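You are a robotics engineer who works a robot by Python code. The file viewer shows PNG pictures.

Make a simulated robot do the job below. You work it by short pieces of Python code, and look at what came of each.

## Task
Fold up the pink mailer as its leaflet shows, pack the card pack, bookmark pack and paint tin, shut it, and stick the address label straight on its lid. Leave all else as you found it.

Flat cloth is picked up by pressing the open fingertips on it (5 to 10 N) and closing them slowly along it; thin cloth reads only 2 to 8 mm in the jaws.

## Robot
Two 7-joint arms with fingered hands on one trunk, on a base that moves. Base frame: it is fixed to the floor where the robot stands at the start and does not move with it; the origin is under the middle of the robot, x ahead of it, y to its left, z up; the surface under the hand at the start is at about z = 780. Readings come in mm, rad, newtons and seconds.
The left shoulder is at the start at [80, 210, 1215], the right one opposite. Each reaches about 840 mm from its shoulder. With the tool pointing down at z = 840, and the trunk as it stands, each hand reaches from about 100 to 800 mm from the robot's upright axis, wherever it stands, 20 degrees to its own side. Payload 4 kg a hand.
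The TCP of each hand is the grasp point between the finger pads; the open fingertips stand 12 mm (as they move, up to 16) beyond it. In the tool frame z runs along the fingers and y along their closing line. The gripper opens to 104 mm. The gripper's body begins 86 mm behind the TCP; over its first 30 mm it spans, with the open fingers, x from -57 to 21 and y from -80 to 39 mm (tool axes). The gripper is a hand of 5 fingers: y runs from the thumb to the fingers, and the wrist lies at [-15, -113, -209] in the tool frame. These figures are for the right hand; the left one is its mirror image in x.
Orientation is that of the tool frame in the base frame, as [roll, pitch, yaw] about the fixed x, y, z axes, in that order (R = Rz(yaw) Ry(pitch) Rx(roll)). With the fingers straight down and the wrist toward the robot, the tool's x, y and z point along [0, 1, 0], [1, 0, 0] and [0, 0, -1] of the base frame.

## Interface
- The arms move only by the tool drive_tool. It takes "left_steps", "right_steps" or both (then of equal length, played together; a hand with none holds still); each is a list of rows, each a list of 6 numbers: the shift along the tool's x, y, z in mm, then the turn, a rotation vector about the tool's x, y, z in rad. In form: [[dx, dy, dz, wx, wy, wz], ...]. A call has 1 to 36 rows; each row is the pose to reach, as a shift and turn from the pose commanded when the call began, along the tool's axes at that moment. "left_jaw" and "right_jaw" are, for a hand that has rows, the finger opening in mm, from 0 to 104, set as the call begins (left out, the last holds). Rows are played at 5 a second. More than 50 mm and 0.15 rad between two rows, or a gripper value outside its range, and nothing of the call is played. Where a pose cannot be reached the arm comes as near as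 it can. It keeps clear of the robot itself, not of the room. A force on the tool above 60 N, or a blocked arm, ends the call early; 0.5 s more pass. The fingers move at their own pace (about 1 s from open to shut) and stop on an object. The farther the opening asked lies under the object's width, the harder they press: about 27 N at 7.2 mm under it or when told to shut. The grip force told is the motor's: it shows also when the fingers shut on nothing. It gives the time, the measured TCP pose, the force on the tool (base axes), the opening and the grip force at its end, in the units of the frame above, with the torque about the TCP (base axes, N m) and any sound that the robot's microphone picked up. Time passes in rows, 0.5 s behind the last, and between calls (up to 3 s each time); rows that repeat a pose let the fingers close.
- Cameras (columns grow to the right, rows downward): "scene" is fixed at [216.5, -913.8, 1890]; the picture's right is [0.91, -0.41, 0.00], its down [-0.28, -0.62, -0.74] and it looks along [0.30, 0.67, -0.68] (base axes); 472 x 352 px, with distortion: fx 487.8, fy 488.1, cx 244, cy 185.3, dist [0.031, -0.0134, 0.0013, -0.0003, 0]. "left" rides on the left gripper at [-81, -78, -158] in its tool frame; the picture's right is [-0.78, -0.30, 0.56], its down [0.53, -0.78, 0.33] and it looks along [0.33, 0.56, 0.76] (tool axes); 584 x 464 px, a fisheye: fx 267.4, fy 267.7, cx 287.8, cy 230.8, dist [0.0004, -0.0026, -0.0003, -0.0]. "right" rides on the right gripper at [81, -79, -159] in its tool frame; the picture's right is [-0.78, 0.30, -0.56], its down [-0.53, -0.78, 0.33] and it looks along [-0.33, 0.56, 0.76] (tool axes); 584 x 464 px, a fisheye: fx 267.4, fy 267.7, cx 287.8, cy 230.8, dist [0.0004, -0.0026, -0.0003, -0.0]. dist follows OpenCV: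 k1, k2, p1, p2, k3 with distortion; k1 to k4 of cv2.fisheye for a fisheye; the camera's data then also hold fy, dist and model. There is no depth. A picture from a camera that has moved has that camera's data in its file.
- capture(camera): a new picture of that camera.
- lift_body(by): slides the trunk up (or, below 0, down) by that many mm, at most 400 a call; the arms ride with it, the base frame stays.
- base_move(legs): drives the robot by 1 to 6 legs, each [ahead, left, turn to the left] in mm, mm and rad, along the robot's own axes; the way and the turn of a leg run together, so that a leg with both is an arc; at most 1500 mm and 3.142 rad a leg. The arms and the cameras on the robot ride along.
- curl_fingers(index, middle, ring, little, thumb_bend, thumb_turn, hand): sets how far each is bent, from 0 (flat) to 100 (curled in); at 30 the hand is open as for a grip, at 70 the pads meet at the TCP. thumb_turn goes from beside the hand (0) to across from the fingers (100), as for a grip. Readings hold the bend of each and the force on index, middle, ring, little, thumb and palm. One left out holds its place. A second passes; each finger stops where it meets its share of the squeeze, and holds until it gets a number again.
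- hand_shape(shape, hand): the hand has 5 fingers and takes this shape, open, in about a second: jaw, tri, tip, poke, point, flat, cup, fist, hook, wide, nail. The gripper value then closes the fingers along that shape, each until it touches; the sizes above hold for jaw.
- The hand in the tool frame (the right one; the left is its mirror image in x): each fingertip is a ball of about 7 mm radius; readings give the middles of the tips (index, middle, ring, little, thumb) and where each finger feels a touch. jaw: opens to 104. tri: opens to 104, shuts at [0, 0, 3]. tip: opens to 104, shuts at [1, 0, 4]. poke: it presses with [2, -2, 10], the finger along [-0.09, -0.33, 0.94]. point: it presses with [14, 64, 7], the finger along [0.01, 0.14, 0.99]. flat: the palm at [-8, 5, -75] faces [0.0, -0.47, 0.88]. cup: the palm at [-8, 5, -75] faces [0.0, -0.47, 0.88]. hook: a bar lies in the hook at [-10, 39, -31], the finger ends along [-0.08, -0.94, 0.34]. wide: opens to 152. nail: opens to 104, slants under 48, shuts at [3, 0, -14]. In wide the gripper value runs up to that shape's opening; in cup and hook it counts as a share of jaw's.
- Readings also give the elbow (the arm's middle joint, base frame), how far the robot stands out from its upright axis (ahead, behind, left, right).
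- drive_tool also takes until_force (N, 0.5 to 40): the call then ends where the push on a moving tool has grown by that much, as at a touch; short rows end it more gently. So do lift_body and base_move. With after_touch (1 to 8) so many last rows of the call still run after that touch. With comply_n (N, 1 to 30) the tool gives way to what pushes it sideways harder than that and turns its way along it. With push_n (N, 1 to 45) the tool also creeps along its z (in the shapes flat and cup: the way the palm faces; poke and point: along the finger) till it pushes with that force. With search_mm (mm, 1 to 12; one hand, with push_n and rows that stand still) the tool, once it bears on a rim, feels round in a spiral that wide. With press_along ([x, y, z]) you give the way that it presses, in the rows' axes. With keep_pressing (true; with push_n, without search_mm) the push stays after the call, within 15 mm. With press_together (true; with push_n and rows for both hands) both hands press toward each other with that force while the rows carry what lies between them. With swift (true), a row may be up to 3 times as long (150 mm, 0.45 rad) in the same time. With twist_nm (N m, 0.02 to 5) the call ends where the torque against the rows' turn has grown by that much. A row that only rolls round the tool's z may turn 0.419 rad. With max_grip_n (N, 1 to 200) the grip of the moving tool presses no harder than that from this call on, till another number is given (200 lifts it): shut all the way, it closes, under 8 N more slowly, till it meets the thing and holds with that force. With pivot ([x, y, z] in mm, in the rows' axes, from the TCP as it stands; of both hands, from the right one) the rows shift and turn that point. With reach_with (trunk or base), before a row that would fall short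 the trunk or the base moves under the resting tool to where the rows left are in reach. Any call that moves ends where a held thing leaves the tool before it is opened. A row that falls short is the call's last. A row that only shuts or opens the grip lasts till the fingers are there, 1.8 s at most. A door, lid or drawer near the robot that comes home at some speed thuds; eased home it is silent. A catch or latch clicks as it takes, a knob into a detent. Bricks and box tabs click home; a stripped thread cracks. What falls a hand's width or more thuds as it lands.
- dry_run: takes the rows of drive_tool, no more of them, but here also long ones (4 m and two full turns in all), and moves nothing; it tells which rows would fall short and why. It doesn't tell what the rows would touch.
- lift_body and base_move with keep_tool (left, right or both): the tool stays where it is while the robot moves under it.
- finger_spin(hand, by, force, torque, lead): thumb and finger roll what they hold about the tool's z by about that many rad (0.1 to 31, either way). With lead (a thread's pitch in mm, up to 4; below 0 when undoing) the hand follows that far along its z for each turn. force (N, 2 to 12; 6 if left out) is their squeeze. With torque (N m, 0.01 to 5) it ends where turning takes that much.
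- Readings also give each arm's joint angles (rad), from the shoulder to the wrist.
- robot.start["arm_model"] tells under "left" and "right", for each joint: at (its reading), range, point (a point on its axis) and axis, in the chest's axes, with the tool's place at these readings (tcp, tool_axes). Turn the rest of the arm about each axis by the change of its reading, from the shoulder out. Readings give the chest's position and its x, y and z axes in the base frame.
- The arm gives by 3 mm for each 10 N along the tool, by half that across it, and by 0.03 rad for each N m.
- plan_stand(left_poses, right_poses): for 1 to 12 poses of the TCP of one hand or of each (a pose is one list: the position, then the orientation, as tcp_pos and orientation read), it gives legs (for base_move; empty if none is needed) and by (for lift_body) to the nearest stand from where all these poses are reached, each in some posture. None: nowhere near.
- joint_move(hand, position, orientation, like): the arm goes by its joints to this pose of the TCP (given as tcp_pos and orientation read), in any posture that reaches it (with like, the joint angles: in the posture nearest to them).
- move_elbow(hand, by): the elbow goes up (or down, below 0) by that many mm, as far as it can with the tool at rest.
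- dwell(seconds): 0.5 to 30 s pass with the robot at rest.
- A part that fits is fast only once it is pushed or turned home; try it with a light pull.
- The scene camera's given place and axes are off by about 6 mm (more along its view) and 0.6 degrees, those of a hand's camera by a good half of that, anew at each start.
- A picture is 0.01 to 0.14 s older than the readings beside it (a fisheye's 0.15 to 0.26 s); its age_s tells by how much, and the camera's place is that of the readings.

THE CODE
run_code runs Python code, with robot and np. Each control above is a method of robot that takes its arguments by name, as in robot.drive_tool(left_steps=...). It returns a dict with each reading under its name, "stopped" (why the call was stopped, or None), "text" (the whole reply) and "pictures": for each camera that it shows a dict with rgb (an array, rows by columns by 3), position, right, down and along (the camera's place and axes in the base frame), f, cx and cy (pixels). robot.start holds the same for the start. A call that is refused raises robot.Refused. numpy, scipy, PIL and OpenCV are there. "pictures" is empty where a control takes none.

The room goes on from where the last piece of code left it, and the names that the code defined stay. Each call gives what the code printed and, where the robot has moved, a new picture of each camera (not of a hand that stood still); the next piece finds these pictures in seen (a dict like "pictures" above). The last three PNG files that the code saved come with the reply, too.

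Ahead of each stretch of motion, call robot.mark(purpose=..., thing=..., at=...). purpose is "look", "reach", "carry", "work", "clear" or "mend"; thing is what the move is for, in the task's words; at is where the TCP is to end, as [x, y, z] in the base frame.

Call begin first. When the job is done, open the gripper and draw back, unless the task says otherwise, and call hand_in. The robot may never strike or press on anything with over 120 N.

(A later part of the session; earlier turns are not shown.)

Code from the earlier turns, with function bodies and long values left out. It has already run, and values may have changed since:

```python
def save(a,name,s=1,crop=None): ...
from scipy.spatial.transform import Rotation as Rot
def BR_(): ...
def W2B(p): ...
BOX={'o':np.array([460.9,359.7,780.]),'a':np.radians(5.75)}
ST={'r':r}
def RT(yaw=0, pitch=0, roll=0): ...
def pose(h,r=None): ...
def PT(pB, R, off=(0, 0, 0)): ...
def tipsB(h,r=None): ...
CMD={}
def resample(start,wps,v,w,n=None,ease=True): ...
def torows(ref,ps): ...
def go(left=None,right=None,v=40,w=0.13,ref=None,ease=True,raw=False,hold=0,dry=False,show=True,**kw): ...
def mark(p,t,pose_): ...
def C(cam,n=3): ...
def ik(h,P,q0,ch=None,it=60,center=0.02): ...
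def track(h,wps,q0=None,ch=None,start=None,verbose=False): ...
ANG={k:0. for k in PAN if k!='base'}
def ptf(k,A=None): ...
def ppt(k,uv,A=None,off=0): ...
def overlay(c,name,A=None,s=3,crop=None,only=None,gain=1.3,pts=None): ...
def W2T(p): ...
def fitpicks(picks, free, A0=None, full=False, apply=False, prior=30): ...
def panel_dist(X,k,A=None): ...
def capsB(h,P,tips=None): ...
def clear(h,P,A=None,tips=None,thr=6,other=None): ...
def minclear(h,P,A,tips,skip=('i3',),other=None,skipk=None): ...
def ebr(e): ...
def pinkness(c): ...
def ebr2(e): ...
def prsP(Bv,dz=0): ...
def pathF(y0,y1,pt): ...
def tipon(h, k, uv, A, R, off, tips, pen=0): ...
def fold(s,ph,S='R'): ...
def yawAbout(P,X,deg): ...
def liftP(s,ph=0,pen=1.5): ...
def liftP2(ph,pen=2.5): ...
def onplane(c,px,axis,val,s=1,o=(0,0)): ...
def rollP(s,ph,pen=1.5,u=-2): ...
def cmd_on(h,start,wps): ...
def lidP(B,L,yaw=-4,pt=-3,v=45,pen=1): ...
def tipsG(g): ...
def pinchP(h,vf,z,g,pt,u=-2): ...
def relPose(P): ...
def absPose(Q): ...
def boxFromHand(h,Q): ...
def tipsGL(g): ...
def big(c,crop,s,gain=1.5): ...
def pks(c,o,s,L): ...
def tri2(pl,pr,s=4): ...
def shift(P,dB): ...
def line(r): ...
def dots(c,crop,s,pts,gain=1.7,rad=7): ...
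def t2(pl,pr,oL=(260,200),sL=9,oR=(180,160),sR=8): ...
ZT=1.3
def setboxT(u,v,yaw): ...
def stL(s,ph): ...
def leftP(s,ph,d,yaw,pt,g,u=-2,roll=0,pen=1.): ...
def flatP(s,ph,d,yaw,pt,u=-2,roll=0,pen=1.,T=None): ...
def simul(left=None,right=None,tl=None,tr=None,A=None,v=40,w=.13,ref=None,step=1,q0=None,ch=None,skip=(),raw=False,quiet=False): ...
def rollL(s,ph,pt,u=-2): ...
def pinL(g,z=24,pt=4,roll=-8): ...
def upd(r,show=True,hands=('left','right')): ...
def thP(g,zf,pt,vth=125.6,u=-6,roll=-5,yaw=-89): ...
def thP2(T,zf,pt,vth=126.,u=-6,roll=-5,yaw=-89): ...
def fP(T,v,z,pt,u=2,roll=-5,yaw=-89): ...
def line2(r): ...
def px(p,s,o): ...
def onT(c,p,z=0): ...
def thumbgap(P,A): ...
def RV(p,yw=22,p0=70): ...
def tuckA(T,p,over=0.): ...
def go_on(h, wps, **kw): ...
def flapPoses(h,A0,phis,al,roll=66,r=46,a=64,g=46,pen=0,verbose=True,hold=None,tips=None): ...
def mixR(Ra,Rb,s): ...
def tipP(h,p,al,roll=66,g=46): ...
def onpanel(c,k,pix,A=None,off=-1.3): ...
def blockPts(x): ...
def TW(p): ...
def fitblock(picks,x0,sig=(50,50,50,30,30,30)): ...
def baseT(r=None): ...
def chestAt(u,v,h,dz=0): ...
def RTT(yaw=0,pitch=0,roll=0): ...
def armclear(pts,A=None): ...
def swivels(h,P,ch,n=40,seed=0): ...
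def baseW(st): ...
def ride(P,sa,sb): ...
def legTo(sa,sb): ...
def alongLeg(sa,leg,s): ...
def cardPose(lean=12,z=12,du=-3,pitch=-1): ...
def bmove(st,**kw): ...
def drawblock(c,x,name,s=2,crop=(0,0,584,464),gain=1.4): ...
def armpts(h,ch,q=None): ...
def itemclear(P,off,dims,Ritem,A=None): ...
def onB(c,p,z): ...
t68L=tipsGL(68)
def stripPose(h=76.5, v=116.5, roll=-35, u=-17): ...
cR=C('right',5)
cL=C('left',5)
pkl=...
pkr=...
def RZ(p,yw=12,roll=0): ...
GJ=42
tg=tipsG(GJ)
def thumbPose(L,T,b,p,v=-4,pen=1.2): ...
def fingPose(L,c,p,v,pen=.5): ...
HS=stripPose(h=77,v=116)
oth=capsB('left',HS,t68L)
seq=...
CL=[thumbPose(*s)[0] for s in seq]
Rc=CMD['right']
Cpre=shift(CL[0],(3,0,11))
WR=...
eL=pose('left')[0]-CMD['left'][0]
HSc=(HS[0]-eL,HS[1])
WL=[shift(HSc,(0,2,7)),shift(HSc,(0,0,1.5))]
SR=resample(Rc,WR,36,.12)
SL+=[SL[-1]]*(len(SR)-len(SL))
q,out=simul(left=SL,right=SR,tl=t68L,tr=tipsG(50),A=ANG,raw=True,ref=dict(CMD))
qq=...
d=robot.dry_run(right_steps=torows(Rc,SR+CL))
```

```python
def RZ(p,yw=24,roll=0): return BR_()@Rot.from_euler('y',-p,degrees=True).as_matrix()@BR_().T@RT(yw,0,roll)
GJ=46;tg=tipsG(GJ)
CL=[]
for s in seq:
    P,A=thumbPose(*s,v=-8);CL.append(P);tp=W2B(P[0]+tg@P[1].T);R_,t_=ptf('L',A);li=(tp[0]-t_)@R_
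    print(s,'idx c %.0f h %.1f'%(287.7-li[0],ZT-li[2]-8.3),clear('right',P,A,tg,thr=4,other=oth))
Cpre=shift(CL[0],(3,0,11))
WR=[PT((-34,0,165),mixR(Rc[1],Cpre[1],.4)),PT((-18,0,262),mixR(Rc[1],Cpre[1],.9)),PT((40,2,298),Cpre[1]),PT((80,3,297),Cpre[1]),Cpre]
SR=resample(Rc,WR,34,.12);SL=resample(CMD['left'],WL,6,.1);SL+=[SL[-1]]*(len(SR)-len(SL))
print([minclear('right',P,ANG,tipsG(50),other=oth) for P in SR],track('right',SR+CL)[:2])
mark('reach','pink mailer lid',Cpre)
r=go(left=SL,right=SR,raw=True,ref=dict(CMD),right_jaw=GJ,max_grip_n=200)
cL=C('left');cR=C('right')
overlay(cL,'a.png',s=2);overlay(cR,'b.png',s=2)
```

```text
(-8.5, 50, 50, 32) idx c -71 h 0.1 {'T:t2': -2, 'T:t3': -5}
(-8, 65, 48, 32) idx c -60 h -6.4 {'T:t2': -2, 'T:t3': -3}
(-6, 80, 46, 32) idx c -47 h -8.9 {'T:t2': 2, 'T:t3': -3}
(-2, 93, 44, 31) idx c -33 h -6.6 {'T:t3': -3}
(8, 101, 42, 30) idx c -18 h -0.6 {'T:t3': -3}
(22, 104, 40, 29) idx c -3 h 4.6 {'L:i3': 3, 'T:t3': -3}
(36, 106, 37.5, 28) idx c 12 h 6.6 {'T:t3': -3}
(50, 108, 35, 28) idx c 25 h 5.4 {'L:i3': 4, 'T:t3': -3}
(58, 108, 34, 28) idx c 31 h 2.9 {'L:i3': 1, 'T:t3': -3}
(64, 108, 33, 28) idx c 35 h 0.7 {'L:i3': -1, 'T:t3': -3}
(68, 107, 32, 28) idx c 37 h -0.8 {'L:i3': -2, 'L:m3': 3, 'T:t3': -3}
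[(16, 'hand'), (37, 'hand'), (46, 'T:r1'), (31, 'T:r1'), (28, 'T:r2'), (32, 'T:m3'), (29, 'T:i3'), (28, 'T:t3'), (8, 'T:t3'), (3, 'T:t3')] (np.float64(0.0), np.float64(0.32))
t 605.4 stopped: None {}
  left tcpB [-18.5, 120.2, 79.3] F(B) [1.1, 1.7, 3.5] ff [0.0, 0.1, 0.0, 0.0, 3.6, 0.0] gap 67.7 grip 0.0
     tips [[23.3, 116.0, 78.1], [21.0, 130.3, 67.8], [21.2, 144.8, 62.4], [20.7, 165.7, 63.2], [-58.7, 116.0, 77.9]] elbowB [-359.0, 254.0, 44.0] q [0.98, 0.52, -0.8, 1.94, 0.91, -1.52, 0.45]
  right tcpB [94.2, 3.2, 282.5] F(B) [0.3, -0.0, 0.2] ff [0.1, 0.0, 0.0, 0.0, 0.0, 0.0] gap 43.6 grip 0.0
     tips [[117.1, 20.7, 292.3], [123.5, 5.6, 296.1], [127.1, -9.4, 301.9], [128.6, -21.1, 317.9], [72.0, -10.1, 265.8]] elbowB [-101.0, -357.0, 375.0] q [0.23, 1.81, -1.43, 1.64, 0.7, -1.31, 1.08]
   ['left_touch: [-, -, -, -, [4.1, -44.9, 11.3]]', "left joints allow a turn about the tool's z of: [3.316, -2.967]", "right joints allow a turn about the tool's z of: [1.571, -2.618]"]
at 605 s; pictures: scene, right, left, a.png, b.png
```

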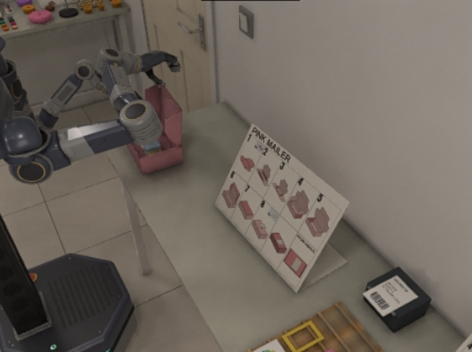

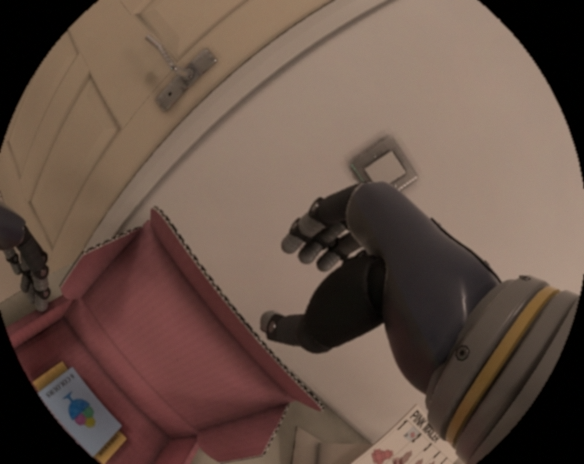

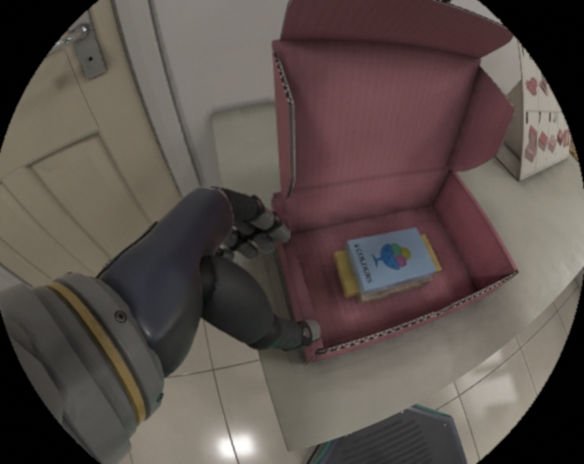

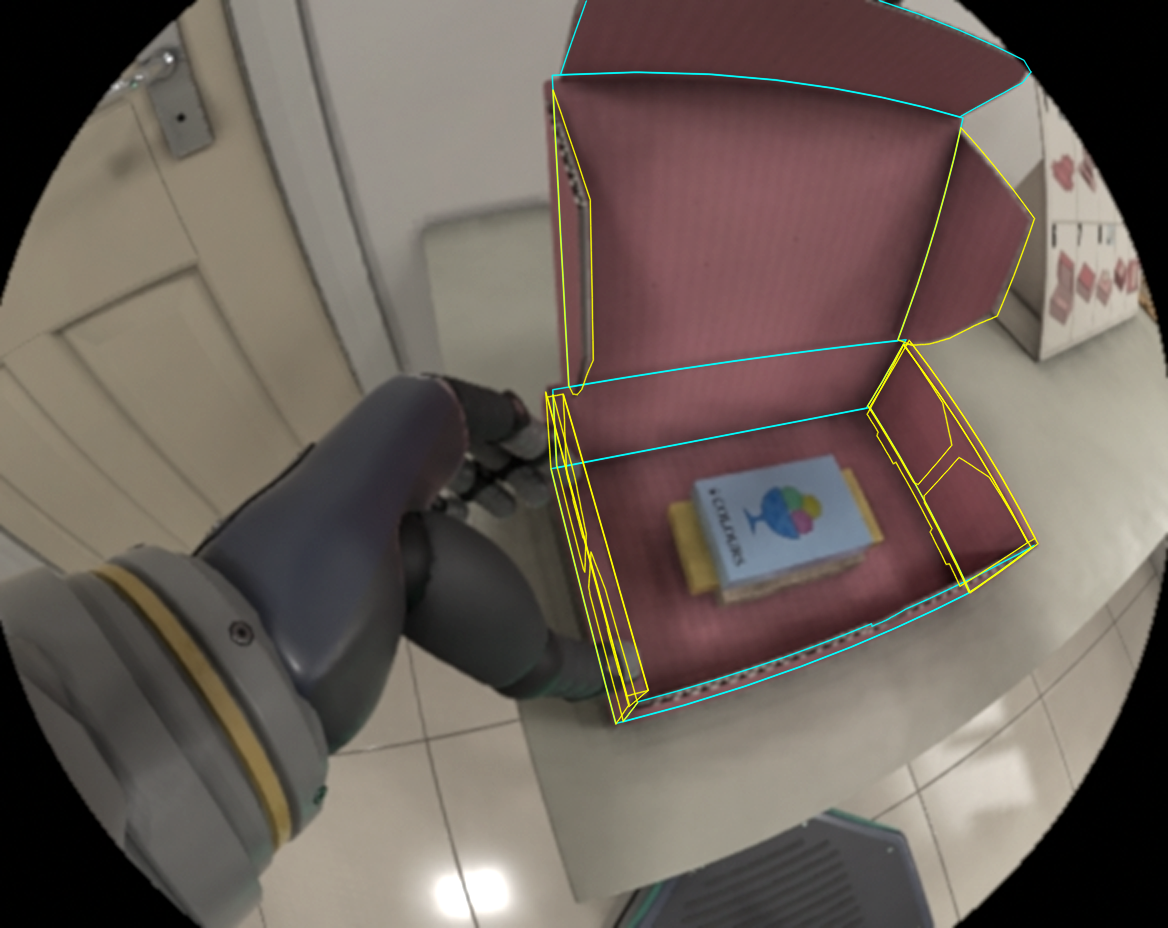

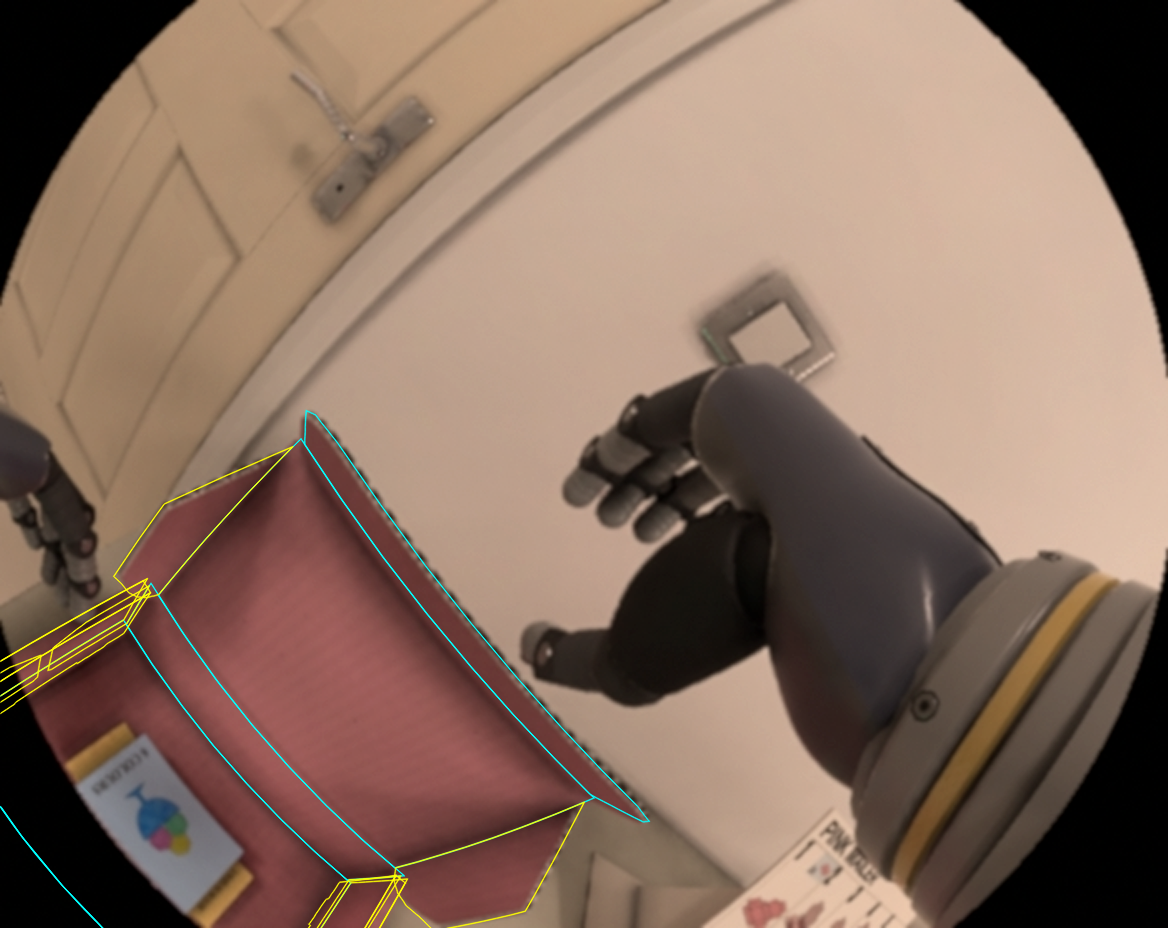

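```python
Lc=CMD['left'];Rt=BR_()@Rot.from_euler('y',1.6,degrees=True).as_matrix()@BR_().T@Lc[1];L1=(Lc[0]+[0,0,-.8],Rt)
mark('work','pink mailer',L1)
r=go(left=[L1]*4,raw=True,ref=dict(CMD),push_n=10,keep_pressing=True,press_along=np.round(Lc[1].T@[0,0,-1],3).tolist())
ok=min(r['left_finger forces'][0],r['left_finger forces'][4])>1.5 and tipsB('left')[0][2]>73
print(ok)
if ok:
    eR=pose('right')[0]-CMD['right'][0];print((eR@BR_()).round(1))
    mark('work','pink mailer lid',CL[7])
    r=go(right=CL[:8],v=12,w=.1,ref=dict(CMD))
    print(r['left_contact_force'],r['left_finger forces'])
cL=C('left');cR=C('right');A={**ANG,'L':50,'T':108}
overlay(cL,'a.png',A,s=2);overlay(cR,'b.png',A,s=2)
```

```text
t 606.7 stopped: None {}
  left tcpB [-18.0, 123.1, 78.1] F(B) [-1.9, 3.1, 9.5] ff [6.2, 0.0, 0.0, 0.0, 3.8, 0.0] gap 68.3 grip 0.1
     tips [[23.4, 118.6, 77.1], [21.4, 133.1, 66.1], [21.5, 147.6, 60.6], [21.0, 168.5, 61.4], [-60.5, 117.5, 77.4]] elbowB [-355.0, 258.0, 40.0] q [0.97, 0.53, -0.8, 1.93, 0.91, -1.52, 0.45]
   ['left_touch: [[-4.1, 44.9, 11.2], -, -, -, [4.3, -47.3, 10.8]]', "left joints allow a turn about the tool's z of: [3.316, -2.967]"]
True
[-1.4 -0.6  0.9]
t 610.6 stopped: None {}
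  right tcpB [-34.6, 4.8, 152.0] F(B) [-2.7, -1.4, 2.9] ff [0.0, 0.1, 0.1, 0.0, 4.5, 0.0] gap 44.7 grip 0.0
     tips [[-11.2, 22.4, 160.1], [-4.5, 7.4, 163.5], [-0.4, -7.6, 169.0], [2.4, -19.4, 184.7], [-58.3, -7.5, 136.1]] elbowB [-87.0, -327.0, 320.0] q [0.12, 1.61, -1.66, 2.01, 0.47, -1.62, 1.49]
   ['left_touch: [[-6.0, 45.1, 10.7], -, -, -, -]', 'right_touch: [-, -, -, -, [-5.2, -32.8, 10.8]]', "right joints allow a turn about the tool's z of: [1.571, -0.873]"]
[-0.2, 2.5, 10.2] [9.9, 0.0, 0.0, 0.0, 0.0, 0.0]
at 611 s; pictures: scene, right, left, a.png, b.png
```

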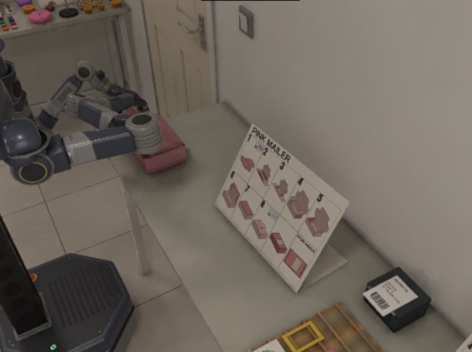

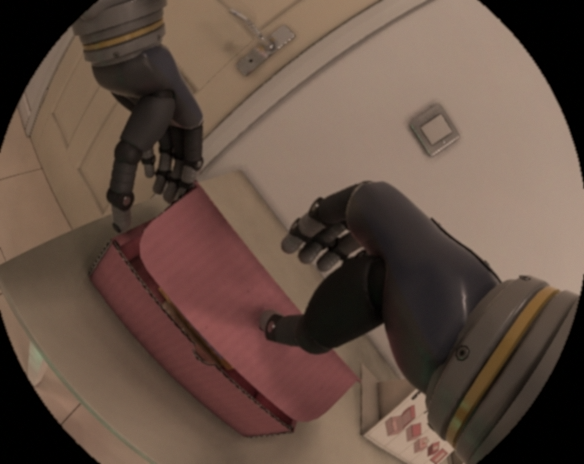

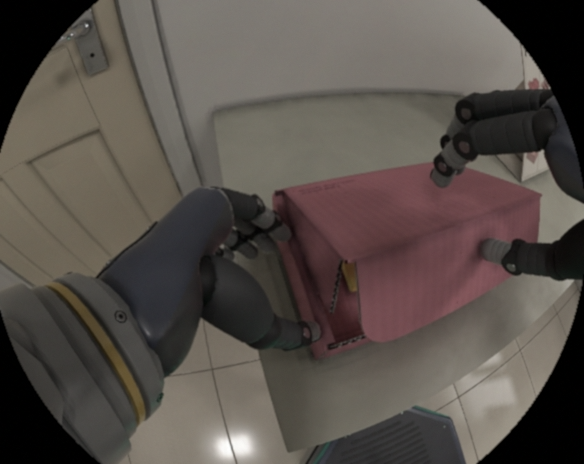

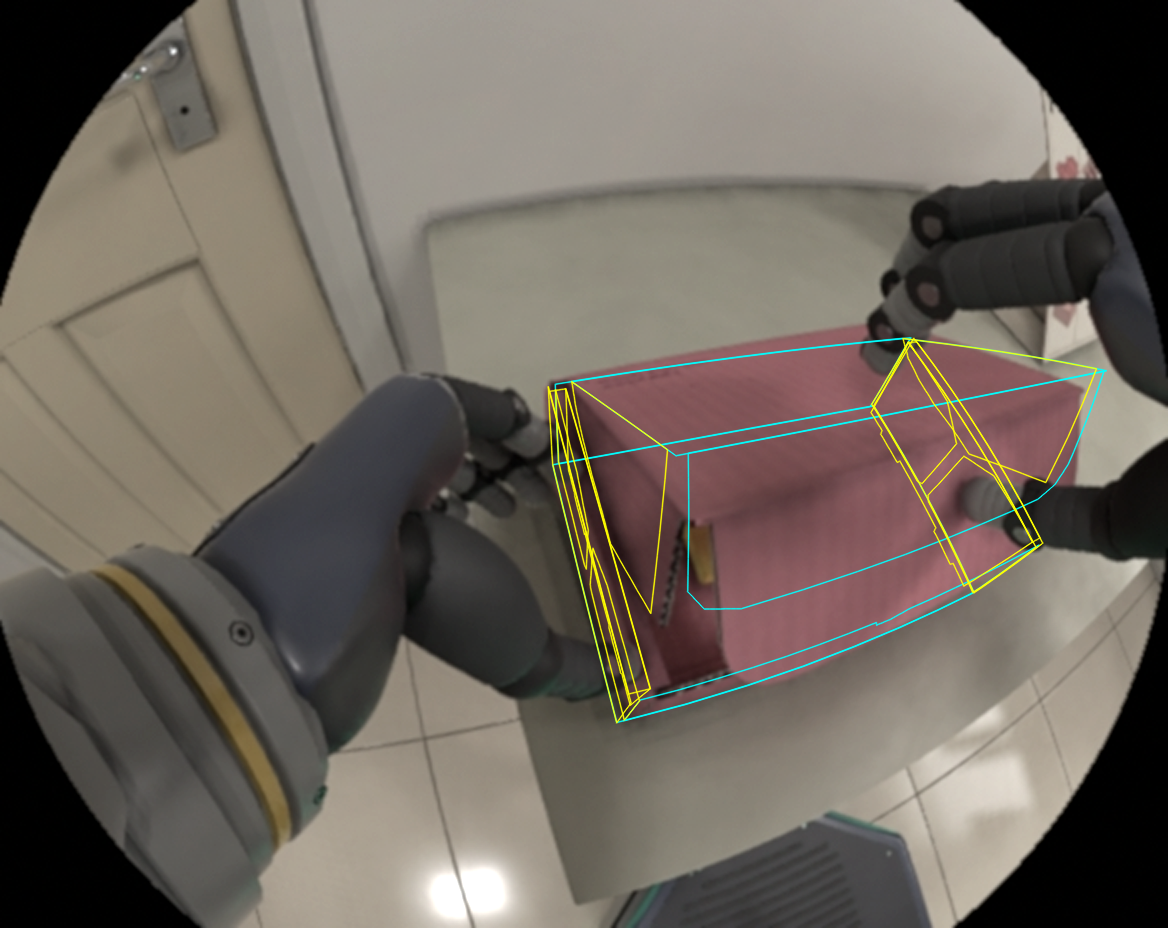

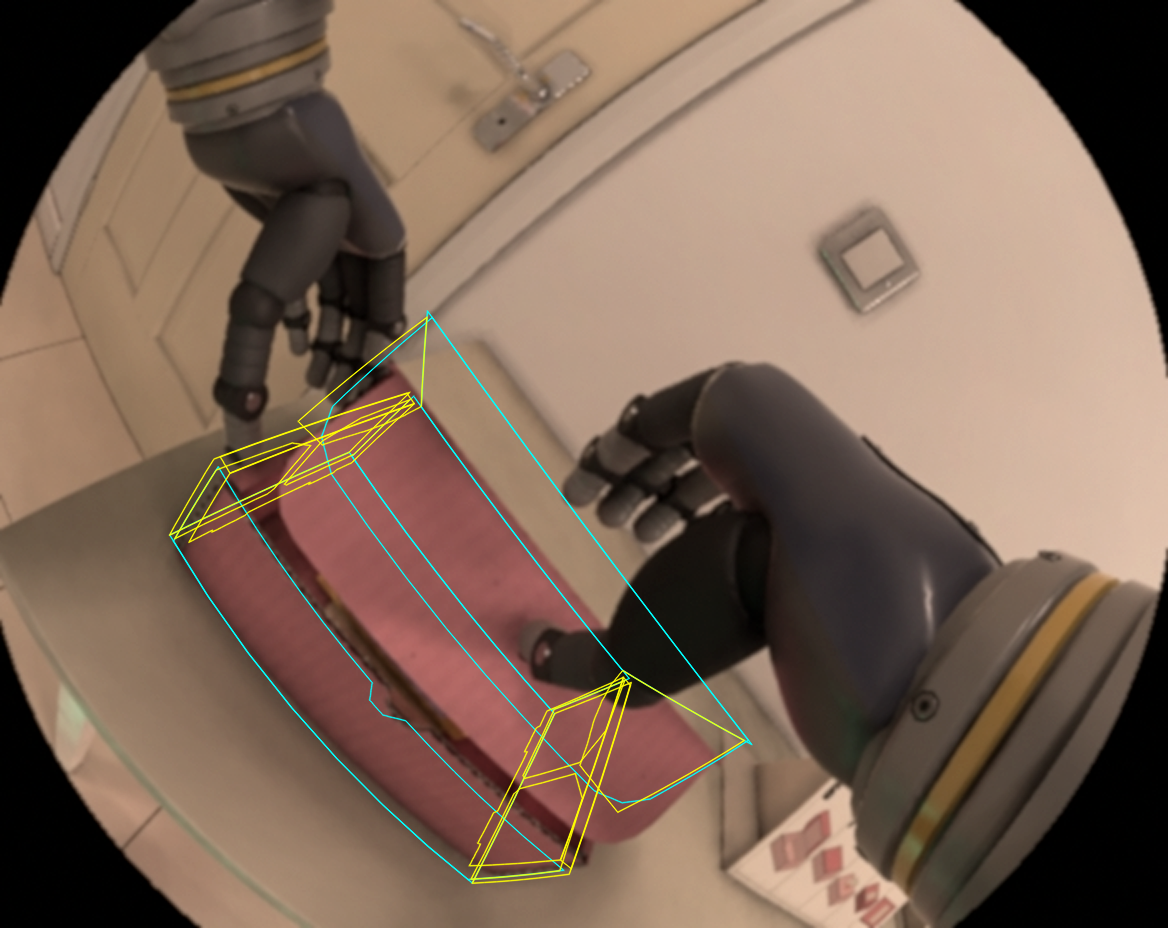

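```python
save(big(cL,(260,140,584,380),4,1.9),'a.png');save(big(cR,(70,160,380,450),4,1.7),'b.png')
```

```text
at 611 s; pictures: a.png, b.png
```

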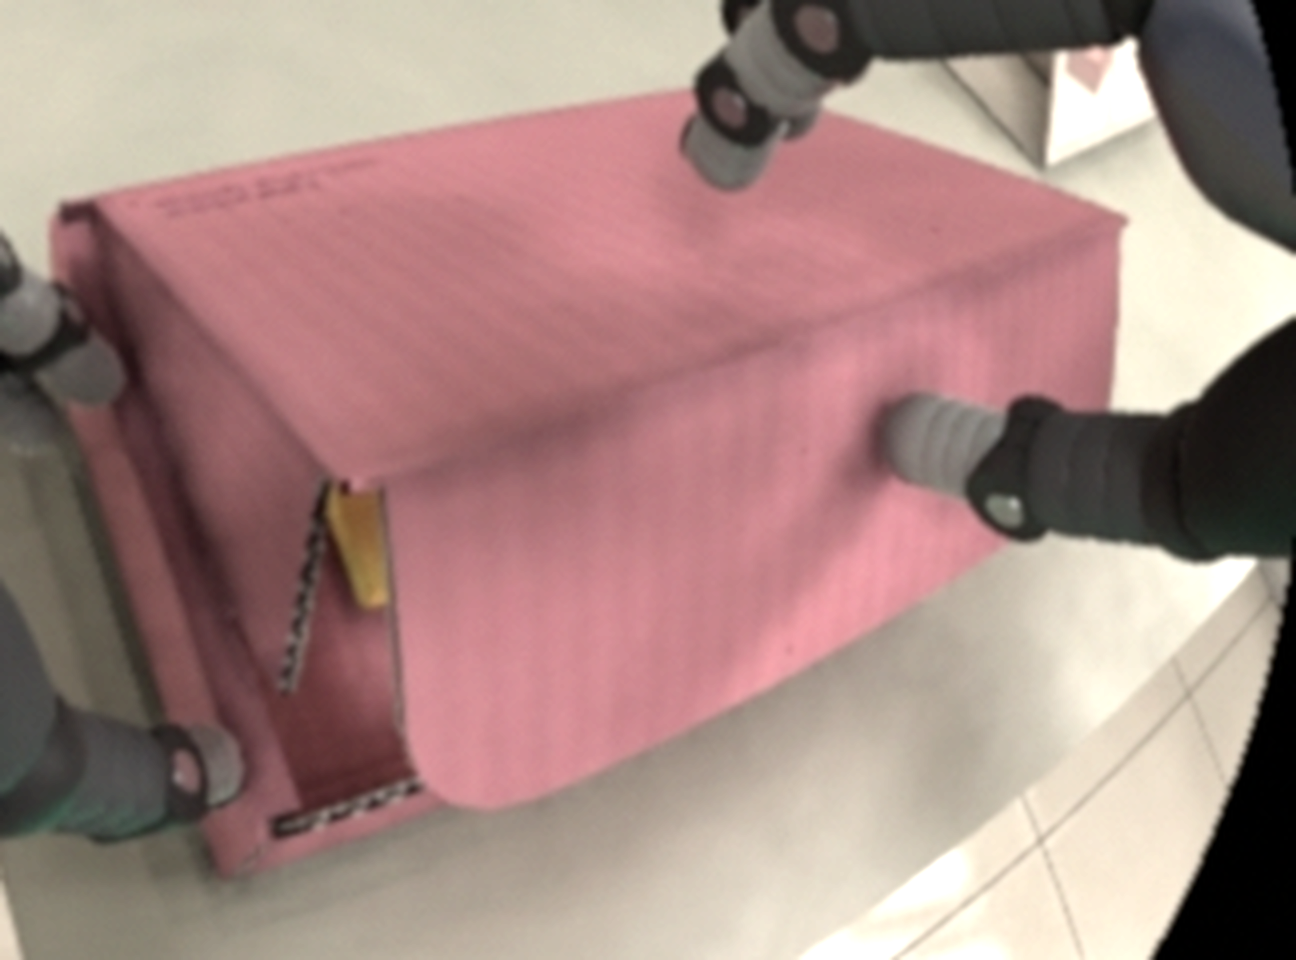

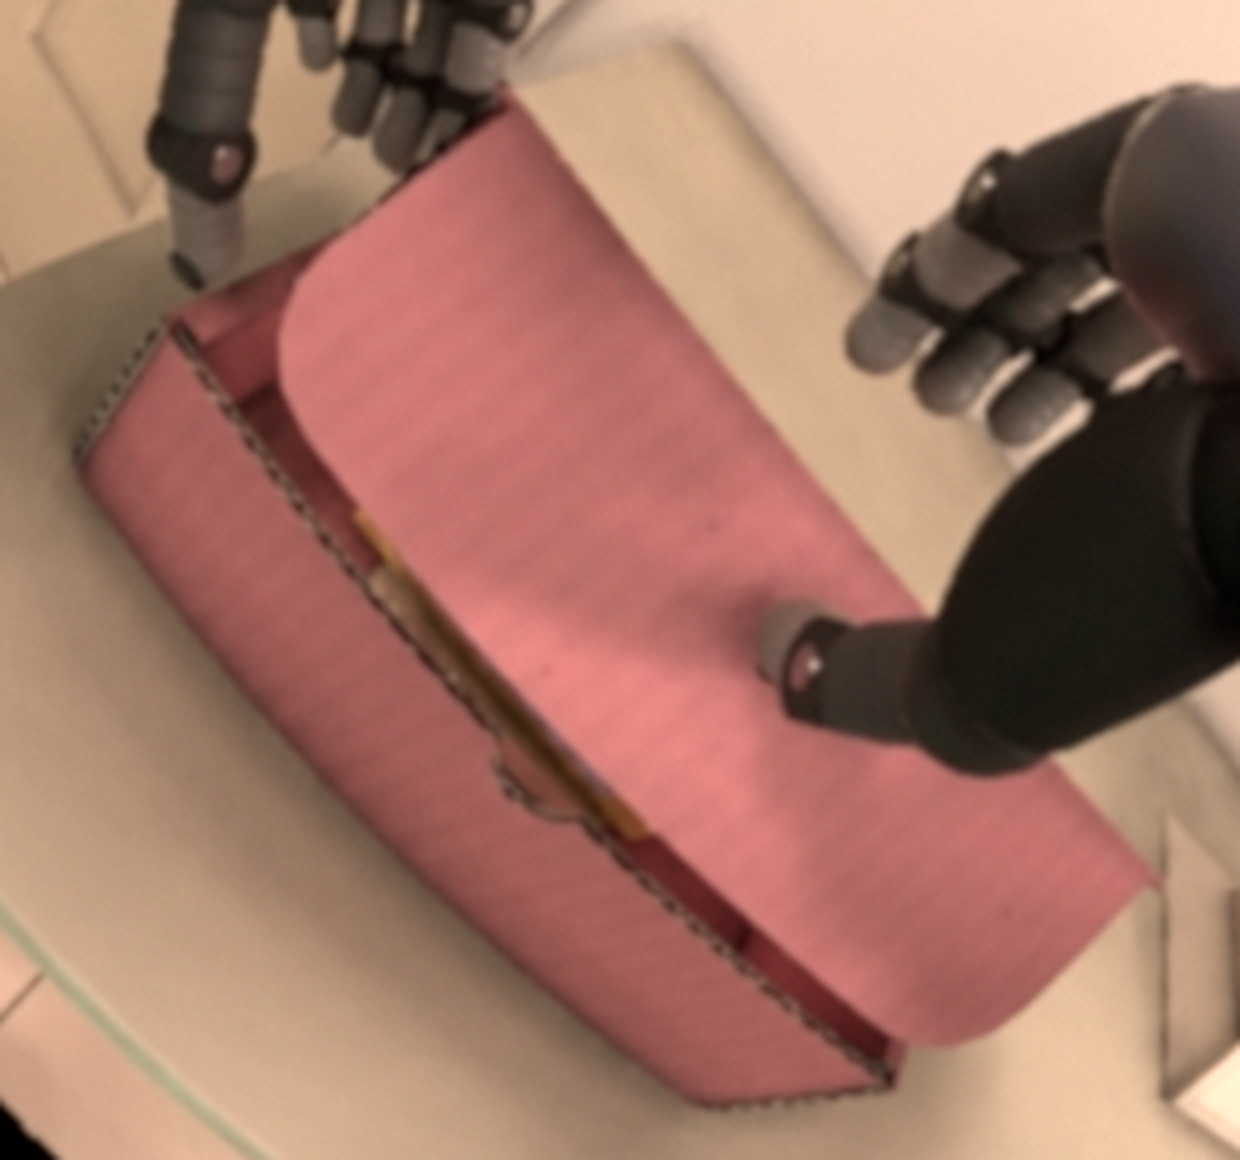

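```python
pkl=pks(cL,(260,140),4,[('L',(287.7,104.5),(352,486)),('L',(287.7,-104.5),(1127,220)),('fL',(258,164),(285,688)),('B',(142.7,112.5),(66,210)),('F',(-141.4,112.5),(277,828)),('base',(-75,117),(222,875))])
pkr=pks(cR,(70,160),4,[('L',(287.7,104.5),(505,88)),('L',(287.7,-104.5),(1160,885)),('F',(-141.4,112.5),(178,328)),('F',(-141.4,-112.5),(890,1082)),('base',(-75,-115),(700,1105)),('base',(-75,116),(76,462))])
A1,R_b,t_b=fitpicks(pkl+pkr,['L','B','fL'],{'L':55,'T':90},prior=15,full=True)
BOXold=dict(BOX)
A1,R_b,t_b=fitpicks(pkl+pkr,['L','B','fL'],{'L':55,'T':90},prior=15,apply=True)
for T_ in (88,92,96,100):
    A={'T':T_};R_,t_=ptf('T',A);th=(tipsB('right')[4]-t_)@R_
    print(T_,'edge pts L',[onpanel(cL,'T',px(p,4,(260,140)),A,off=-1.3).tolist() for p in [(490,808),(800,670),(1000,548)]],'R',[onpanel(cR,'T',px(p,4,(70,160)),A,off=-1.3).tolist() for p in [(360,505),(650,835)]],'thumb',(th-[287.7,0,ZT]).round(1),'edge',ppt('T',(350,0),A).round(1))
print(tipsB('left').round(1))
print(W2T(BOX['o']),np.degrees(BOX['a'])-5.81)
```

```text
pose [ 6.5 -4.4  3.1 -1.6 -0.4  0.7] {'L': np.float64(60.8), 'B': np.float64(88.0), 'fL': np.float64(88.7)} res [[0.1, -0.3], [0.7, 0.4], [-0.0, -0.1], [0.4, -0.7], [1.1, -1.3], [0.6, 1.0], [-2.1, -1.0], [-0.1, -0.6], [0.2, 0.2], [-1.6, -2.5], [-0.2, 0.2], [-0.3, 0.2]]
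pose [ 6.7 -3.9  3.3] {'L': np.float64(62.1), 'B': np.float64(86.8), 'fL': np.float64(88.4)} res [[2.0, -0.2], [0.9, 0.5], [-0.2, -0.7], [-0.2, -3.0], [1.9, -0.4], [0.5, 1.1], [-1.4, -1.3], [0.0, -0.1], [-0.0, -0.1], [-1.7, -2.2], [-0.2, -0.3], [-0.2, -0.5]]
88 edge pts L [[358.0, 82.1], [360.6, 8.3], [360.0, -65.2]] R [[351.9, 62.8], [353.4, -16.6]] thumb [ 17.3   0.1 -11.5] edge [-80.    0.   92.2]
92 edge pts L [[365.5, 78.4], [368.6, 0.5], [367.8, -76.9]] R [[353.5, 62.9], [355.1, -18.5]] thumb [ 16.5   0.1 -12.6] edge [-76.3   0.   89.9]
96 edge pts L [[375.3, 73.9], [379.0, -9.2], [378.0, -91.5]] R [[355.5, 63.0], [357.1, -20.6]] thumb [ 15.6   0.1 -13.8] edge [-72.4   0.   88. ]
100 edge pts L [[388.5, 68.0], [393.1, -22.0], [391.9, -110.6]] R [[357.9, 63.0], [359.7, -22.9]] thumb [ 14.6   0.1 -14.8] edge [-68.4   0.   86.2]
[[ 23.2 120.9  75.5]
 [ 22.4 135.2  65. ]
 [ 23.3 149.7  59.5]
 [ 23.9 170.6  60.3]
 [-58.6 124.3  75.5]]
[ 55.26595444 162.99163398   0.        ] -0.2325136223370743
at 611 s; pictures: none, as the robot has not moved
```

```python
ANG['T']=84
best=[]
for yw in (-35,-42,-50):
  for rl in (-30,-40,-50):
    for g in (90,102):
        tL=tipsGL(g);R=RT(yw,0,rl)
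        # put the foremost finger on the back wall's outer face
        P=PT((90,52,48),R,tL[0]);X,Rr,N=capsB('left',P,tL);m=(X[:,2]<70)&(X[:,1]<112)
        d=(panel_dist(X,'B')-Rr)[m];P=shift(P,(-d.min()-0.5,0,0))
        cl={}
        for L_ in (40,62,92):
            for k,v in clear('left',P,{**ANG,'L':L_},tL,thr=9).items(): cl[k]=min(v,cl.get(k,99))
        q,ep,er,mg,pts=ik('left',P,np.array(ST['r']['left_joint angles']))
        print(yw,rl,g,np.round(W2B(P[0]+tL@P[1].T))[[0,1,2,4]].tolist(),cl,round(ep),round(mg,2))
```

```text
-35 -30 90 [[87.0, 52.0, 48.0], [95.0, 64.0, 40.0], [104.0, 77.0, 35.0], [4.0, 117.0, 47.0]] {'B:i2': 0, 'B:i3': 0, 'B:m3': 8, 'L:i1': 8, 'L:i2': 1, 'L:i3': 5, 'eBL:t2': 4, 'eBL:t3': -5, 'eFL:t3': 1, 'iL:t2': 9, 'iL:t3': 1, 'rL:t2': 1, 'rL:t3': 4, 'sL:t2': -2, 'sL:t3': -8, 'fL:t2': 8, 'fL:t3': 1} 0 0.67
-35 -30 102 [[90.0, 52.0, 48.0], [98.0, 64.0, 40.0], [108.0, 77.0, 35.0], [-2.0, 124.0, 47.0]] {'B:i1': 8, 'B:i2': 0, 'B:i3': 1, 'L:i1': 5, 'L:i2': 0, 'L:i3': 5, 'eBL:t3': 5, 'eFL:t3': 1, 'iL:t3': 8, 'rL:t2': 6, 'rL:t3': 9, 'sL:t2': 3, 'sL:t3': -3, 'fL:t3': 7} 0 0.67
-35 -40 90 [[87.0, 52.0, 48.0], [94.0, 63.0, 37.0], [103.0, 75.0, 29.0], [4.0, 116.0, 46.0]] {'B:i2': 1, 'B:i3': 0, 'B:m3': 8, 'L:i1': 8, 'L:i2': 3, 'L:i3': 7, 'eBL:t2': 4, 'eBL:t3': -5, 'eFL:t3': 1, 'iL:t3': 1, 'rL:t2': 4, 'rL:t3': 7, 'sL:t2': 0, 'sL:t3': -8, 'fL:t3': 1} 0 0.62
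-35 -40 102 [[88.0, 52.0, 48.0], [96.0, 63.0, 37.0], [104.0, 75.0, 29.0], [-4.0, 123.0, 46.0]] {'B:i1': 6, 'B:i2': 0, 'B:i3': 1, 'L:i1': 4, 'L:i2': 0, 'L:i3': 6, 'eBL:t3': 6, 'eFL:t3': 0, 'iL:t3': 8, 'sL:t2': 5, 'sL:t3': -3, 'fL:t3': 7} 0 0.61
-35 -50 90 [[87.0, 52.0, 48.0], [93.0, 61.0, 35.0], [101.0, 72.0, 25.0], [4.0, 116.0, 45.0]] {'B:i2': 3, 'B:i3': 0, 'B:m3': 7, 'L:i1': 9, 'L:i2': 6, 'eBL:t2': 5, 'eBL:t3': -4, 'eFL:t3': 1, 'iL:t3': 1, 'rL:t2': 8, 'sL:t2': 1, 'sL:t3': -8, 'fL:t3': 0} 0 0.55
-35 -50 102 [[87.0, 52.0, 48.0], [93.0, 61.0, 35.0], [101.0, 72.0, 25.0], [-6.0, 123.0, 45.0]] {'B:i1': 4, 'B:i2': 0, 'B:i3': 0, 'B:m3': 7, 'L:i1': 3, 'L:i2': 2, 'L:i3': 7, 'eBL:t3': 7, 'eFL:t3': 0, 'iL:t3': 7, 'sL:t2': 7, 'sL:t3': -4, 'fL:t3': 7} 0 0.55
-42 -30 90 [[87.0, 52.0, 48.0], [96.0, 63.0, 40.0], [107.0, 75.0, 35.0], [13.0, 126.0, 47.0]] {'B:i2': 1, 'B:i3': 0, 'L:i2': 2, 'L:i3': 5, 'eBL:t3': 3, 'sL:t2': 7, 'sL:t3': 0} 0 0.61
-42 -30 102 [[88.0, 52.0, 48.0], [98.0, 63.0, 40.0], [109.0, 75.0, 35.0], [6.0, 134.0, 47.0]] {'B:i1': 9, 'B:i2': 0, 'B:i3': 1, 'L:i1': 6, 'L:i2': 0, 'L:i3': 5, 'sL:t3': 8} 0 0.61
-42 -40 90 [[87.0, 52.0, 48.0], [95.0, 62.0, 37.0], [105.0, 73.0, 29.0], [12.0, 126.0, 46.0]] {'B:i2': 3, 'B:i3': 0, 'B:m3': 9, 'L:i2': 5, 'L:i3': 8, 'eBL:t3': 3, 'sL:t2': 9, 'sL:t3': 0} 0 0.54
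-42 -40 102 [[87.0, 52.0, 48.0], [95.0, 62.0, 37.0], [105.0, 73.0, 29.0], [4.0, 134.0, 46.0]] {'B:i1': 7, 'B:i2': 0, 'B:i3': 0, 'L:i1': 6, 'L:i2': 1, 'L:i3': 6, 'sL:t3': 8} 0 0.54
-42 -50 90 [[87.0, 52.0, 48.0], [94.0, 60.0, 35.0], [103.0, 70.0, 25.0], [12.0, 126.0, 45.0]] {'B:i2': 4, 'B:i3': 0, 'B:m3': 8, 'L:i2': 8, 'eBL:t3': 3, 'sL:t3': -1} 0 0.46
-42 -50 102 [[87.0, 52.0, 48.0], [94.0, 60.0, 35.0], [103.0, 70.0, 25.0], [3.0, 134.0, 45.0]] {'B:i1': 7, 'B:i2': 1, 'B:i3': 0, 'B:m3': 8, 'L:i1': 7, 'L:i2': 4, 'L:i3': 8, 'sL:t3': 7} 0 0.46
-50 -30 90 [[87.0, 52.0, 48.0], [98.0, 62.0, 40.0], [110.0, 72.0, 35.0], [24.0, 136.0, 47.0]] {'B:i2': 2, 'B:i3': 0, 'L:i2': 3, 'L:i3': 6} 0 0.54
-50 -30 102 [[87.0, 52.0, 48.0], [98.0, 62.0, 40.0], [111.0, 72.0, 35.0], [17.0, 145.0, 47.0]] {'B:i2': 0, 'B:i3': 0, 'L:i1': 8, 'L:i2': 1, 'L:i3': 5} 0 0.53
-50 -40 90 [[87.0, 52.0, 48.0], [97.0, 60.0, 37.0], [108.0, 70.0, 29.0], [23.0, 136.0, 46.0]] {'B:i2': 4, 'B:i3': 0, 'L:i2': 6, 'L:i3': 9} 0 0.44
-50 -40 102 [[87.0, 52.0, 48.0], [97.0, 60.0, 37.0], [108.0, 70.0, 29.0], [16.0, 145.0, 46.0]] {'B:i2': 1, 'B:i3': 0, 'L:i1': 9, 'L:i2': 3, 'L:i3': 7} 0 0.44
-50 -50 90 [[87.0, 52.0, 48.0], [95.0, 59.0, 35.0], [105.0, 68.0, 25.0], [23.0, 135.0, 45.0]] {'B:i2': 5, 'B:i3': 0, 'B:m3': 9, 'sL:t3': 9} 0 0.33
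-50 -50 102 [[87.0, 52.0, 48.0], [95.0, 59.0, 35.0], [105.0, 68.0, 25.0], [15.0, 144.0, 45.0]] {'B:i2': 3, 'B:i3': 0, 'B:m3': 9, 'L:i2': 7} 0 0.33
at 611 s; pictures: none, as the robot has not moved
```

```python
Rc=CMD['right'];th0=W2B(Rc[0]+Rc[1]@tg[4]);print(th0.round(1))
W=[shift(Rc,(-7,0,6)),shift(Rc,(-13,2,20)),shift(Rc,(-14,14,42))]
mark('mend','pink mailer lid',W[-1])
r=go(right=W,v=11,w=.1,ref=dict(CMD))
cL=C('left');cR=C('right')
save(big(cL,(260,80,584,380),4,1.9),'a.png');save(big(cR,(40,160,380,464),4,1.7),'b.png')
```

```text
[-63.1  -0.5 134.2]
t 613.0 stopped: None {}
  right tcpB [-53.3, 24.2, 192.1] F(B) [-0.8, 0.5, 0.7] ff [0.0, 0.0, 0.0, 0.1, 1.1, 0.0] gap 45.0 grip 0.0
     tips [[-28.9, 40.3, 200.3], [-23.1, 24.9, 203.6], [-19.9, 9.7, 209.1], [-17.8, -2.2, 224.8], [-77.6, 13.3, 176.2]] elbowB [-114.0, -299.0, 343.0] q [0.06, 1.69, -1.55, 2.0, 0.58, -1.69, 1.45]
   ['left_touch: [[-6.3, 44.7, 11.6], -, -, -, -]', 'right_touch: [-, -, -, -, [3.7, -35.2, 11.4]]', "right joints allow a turn about the tool's z of: [0.873, -3.491]"]
at 613 s; pictures: scene, right, a.png, b.png
```

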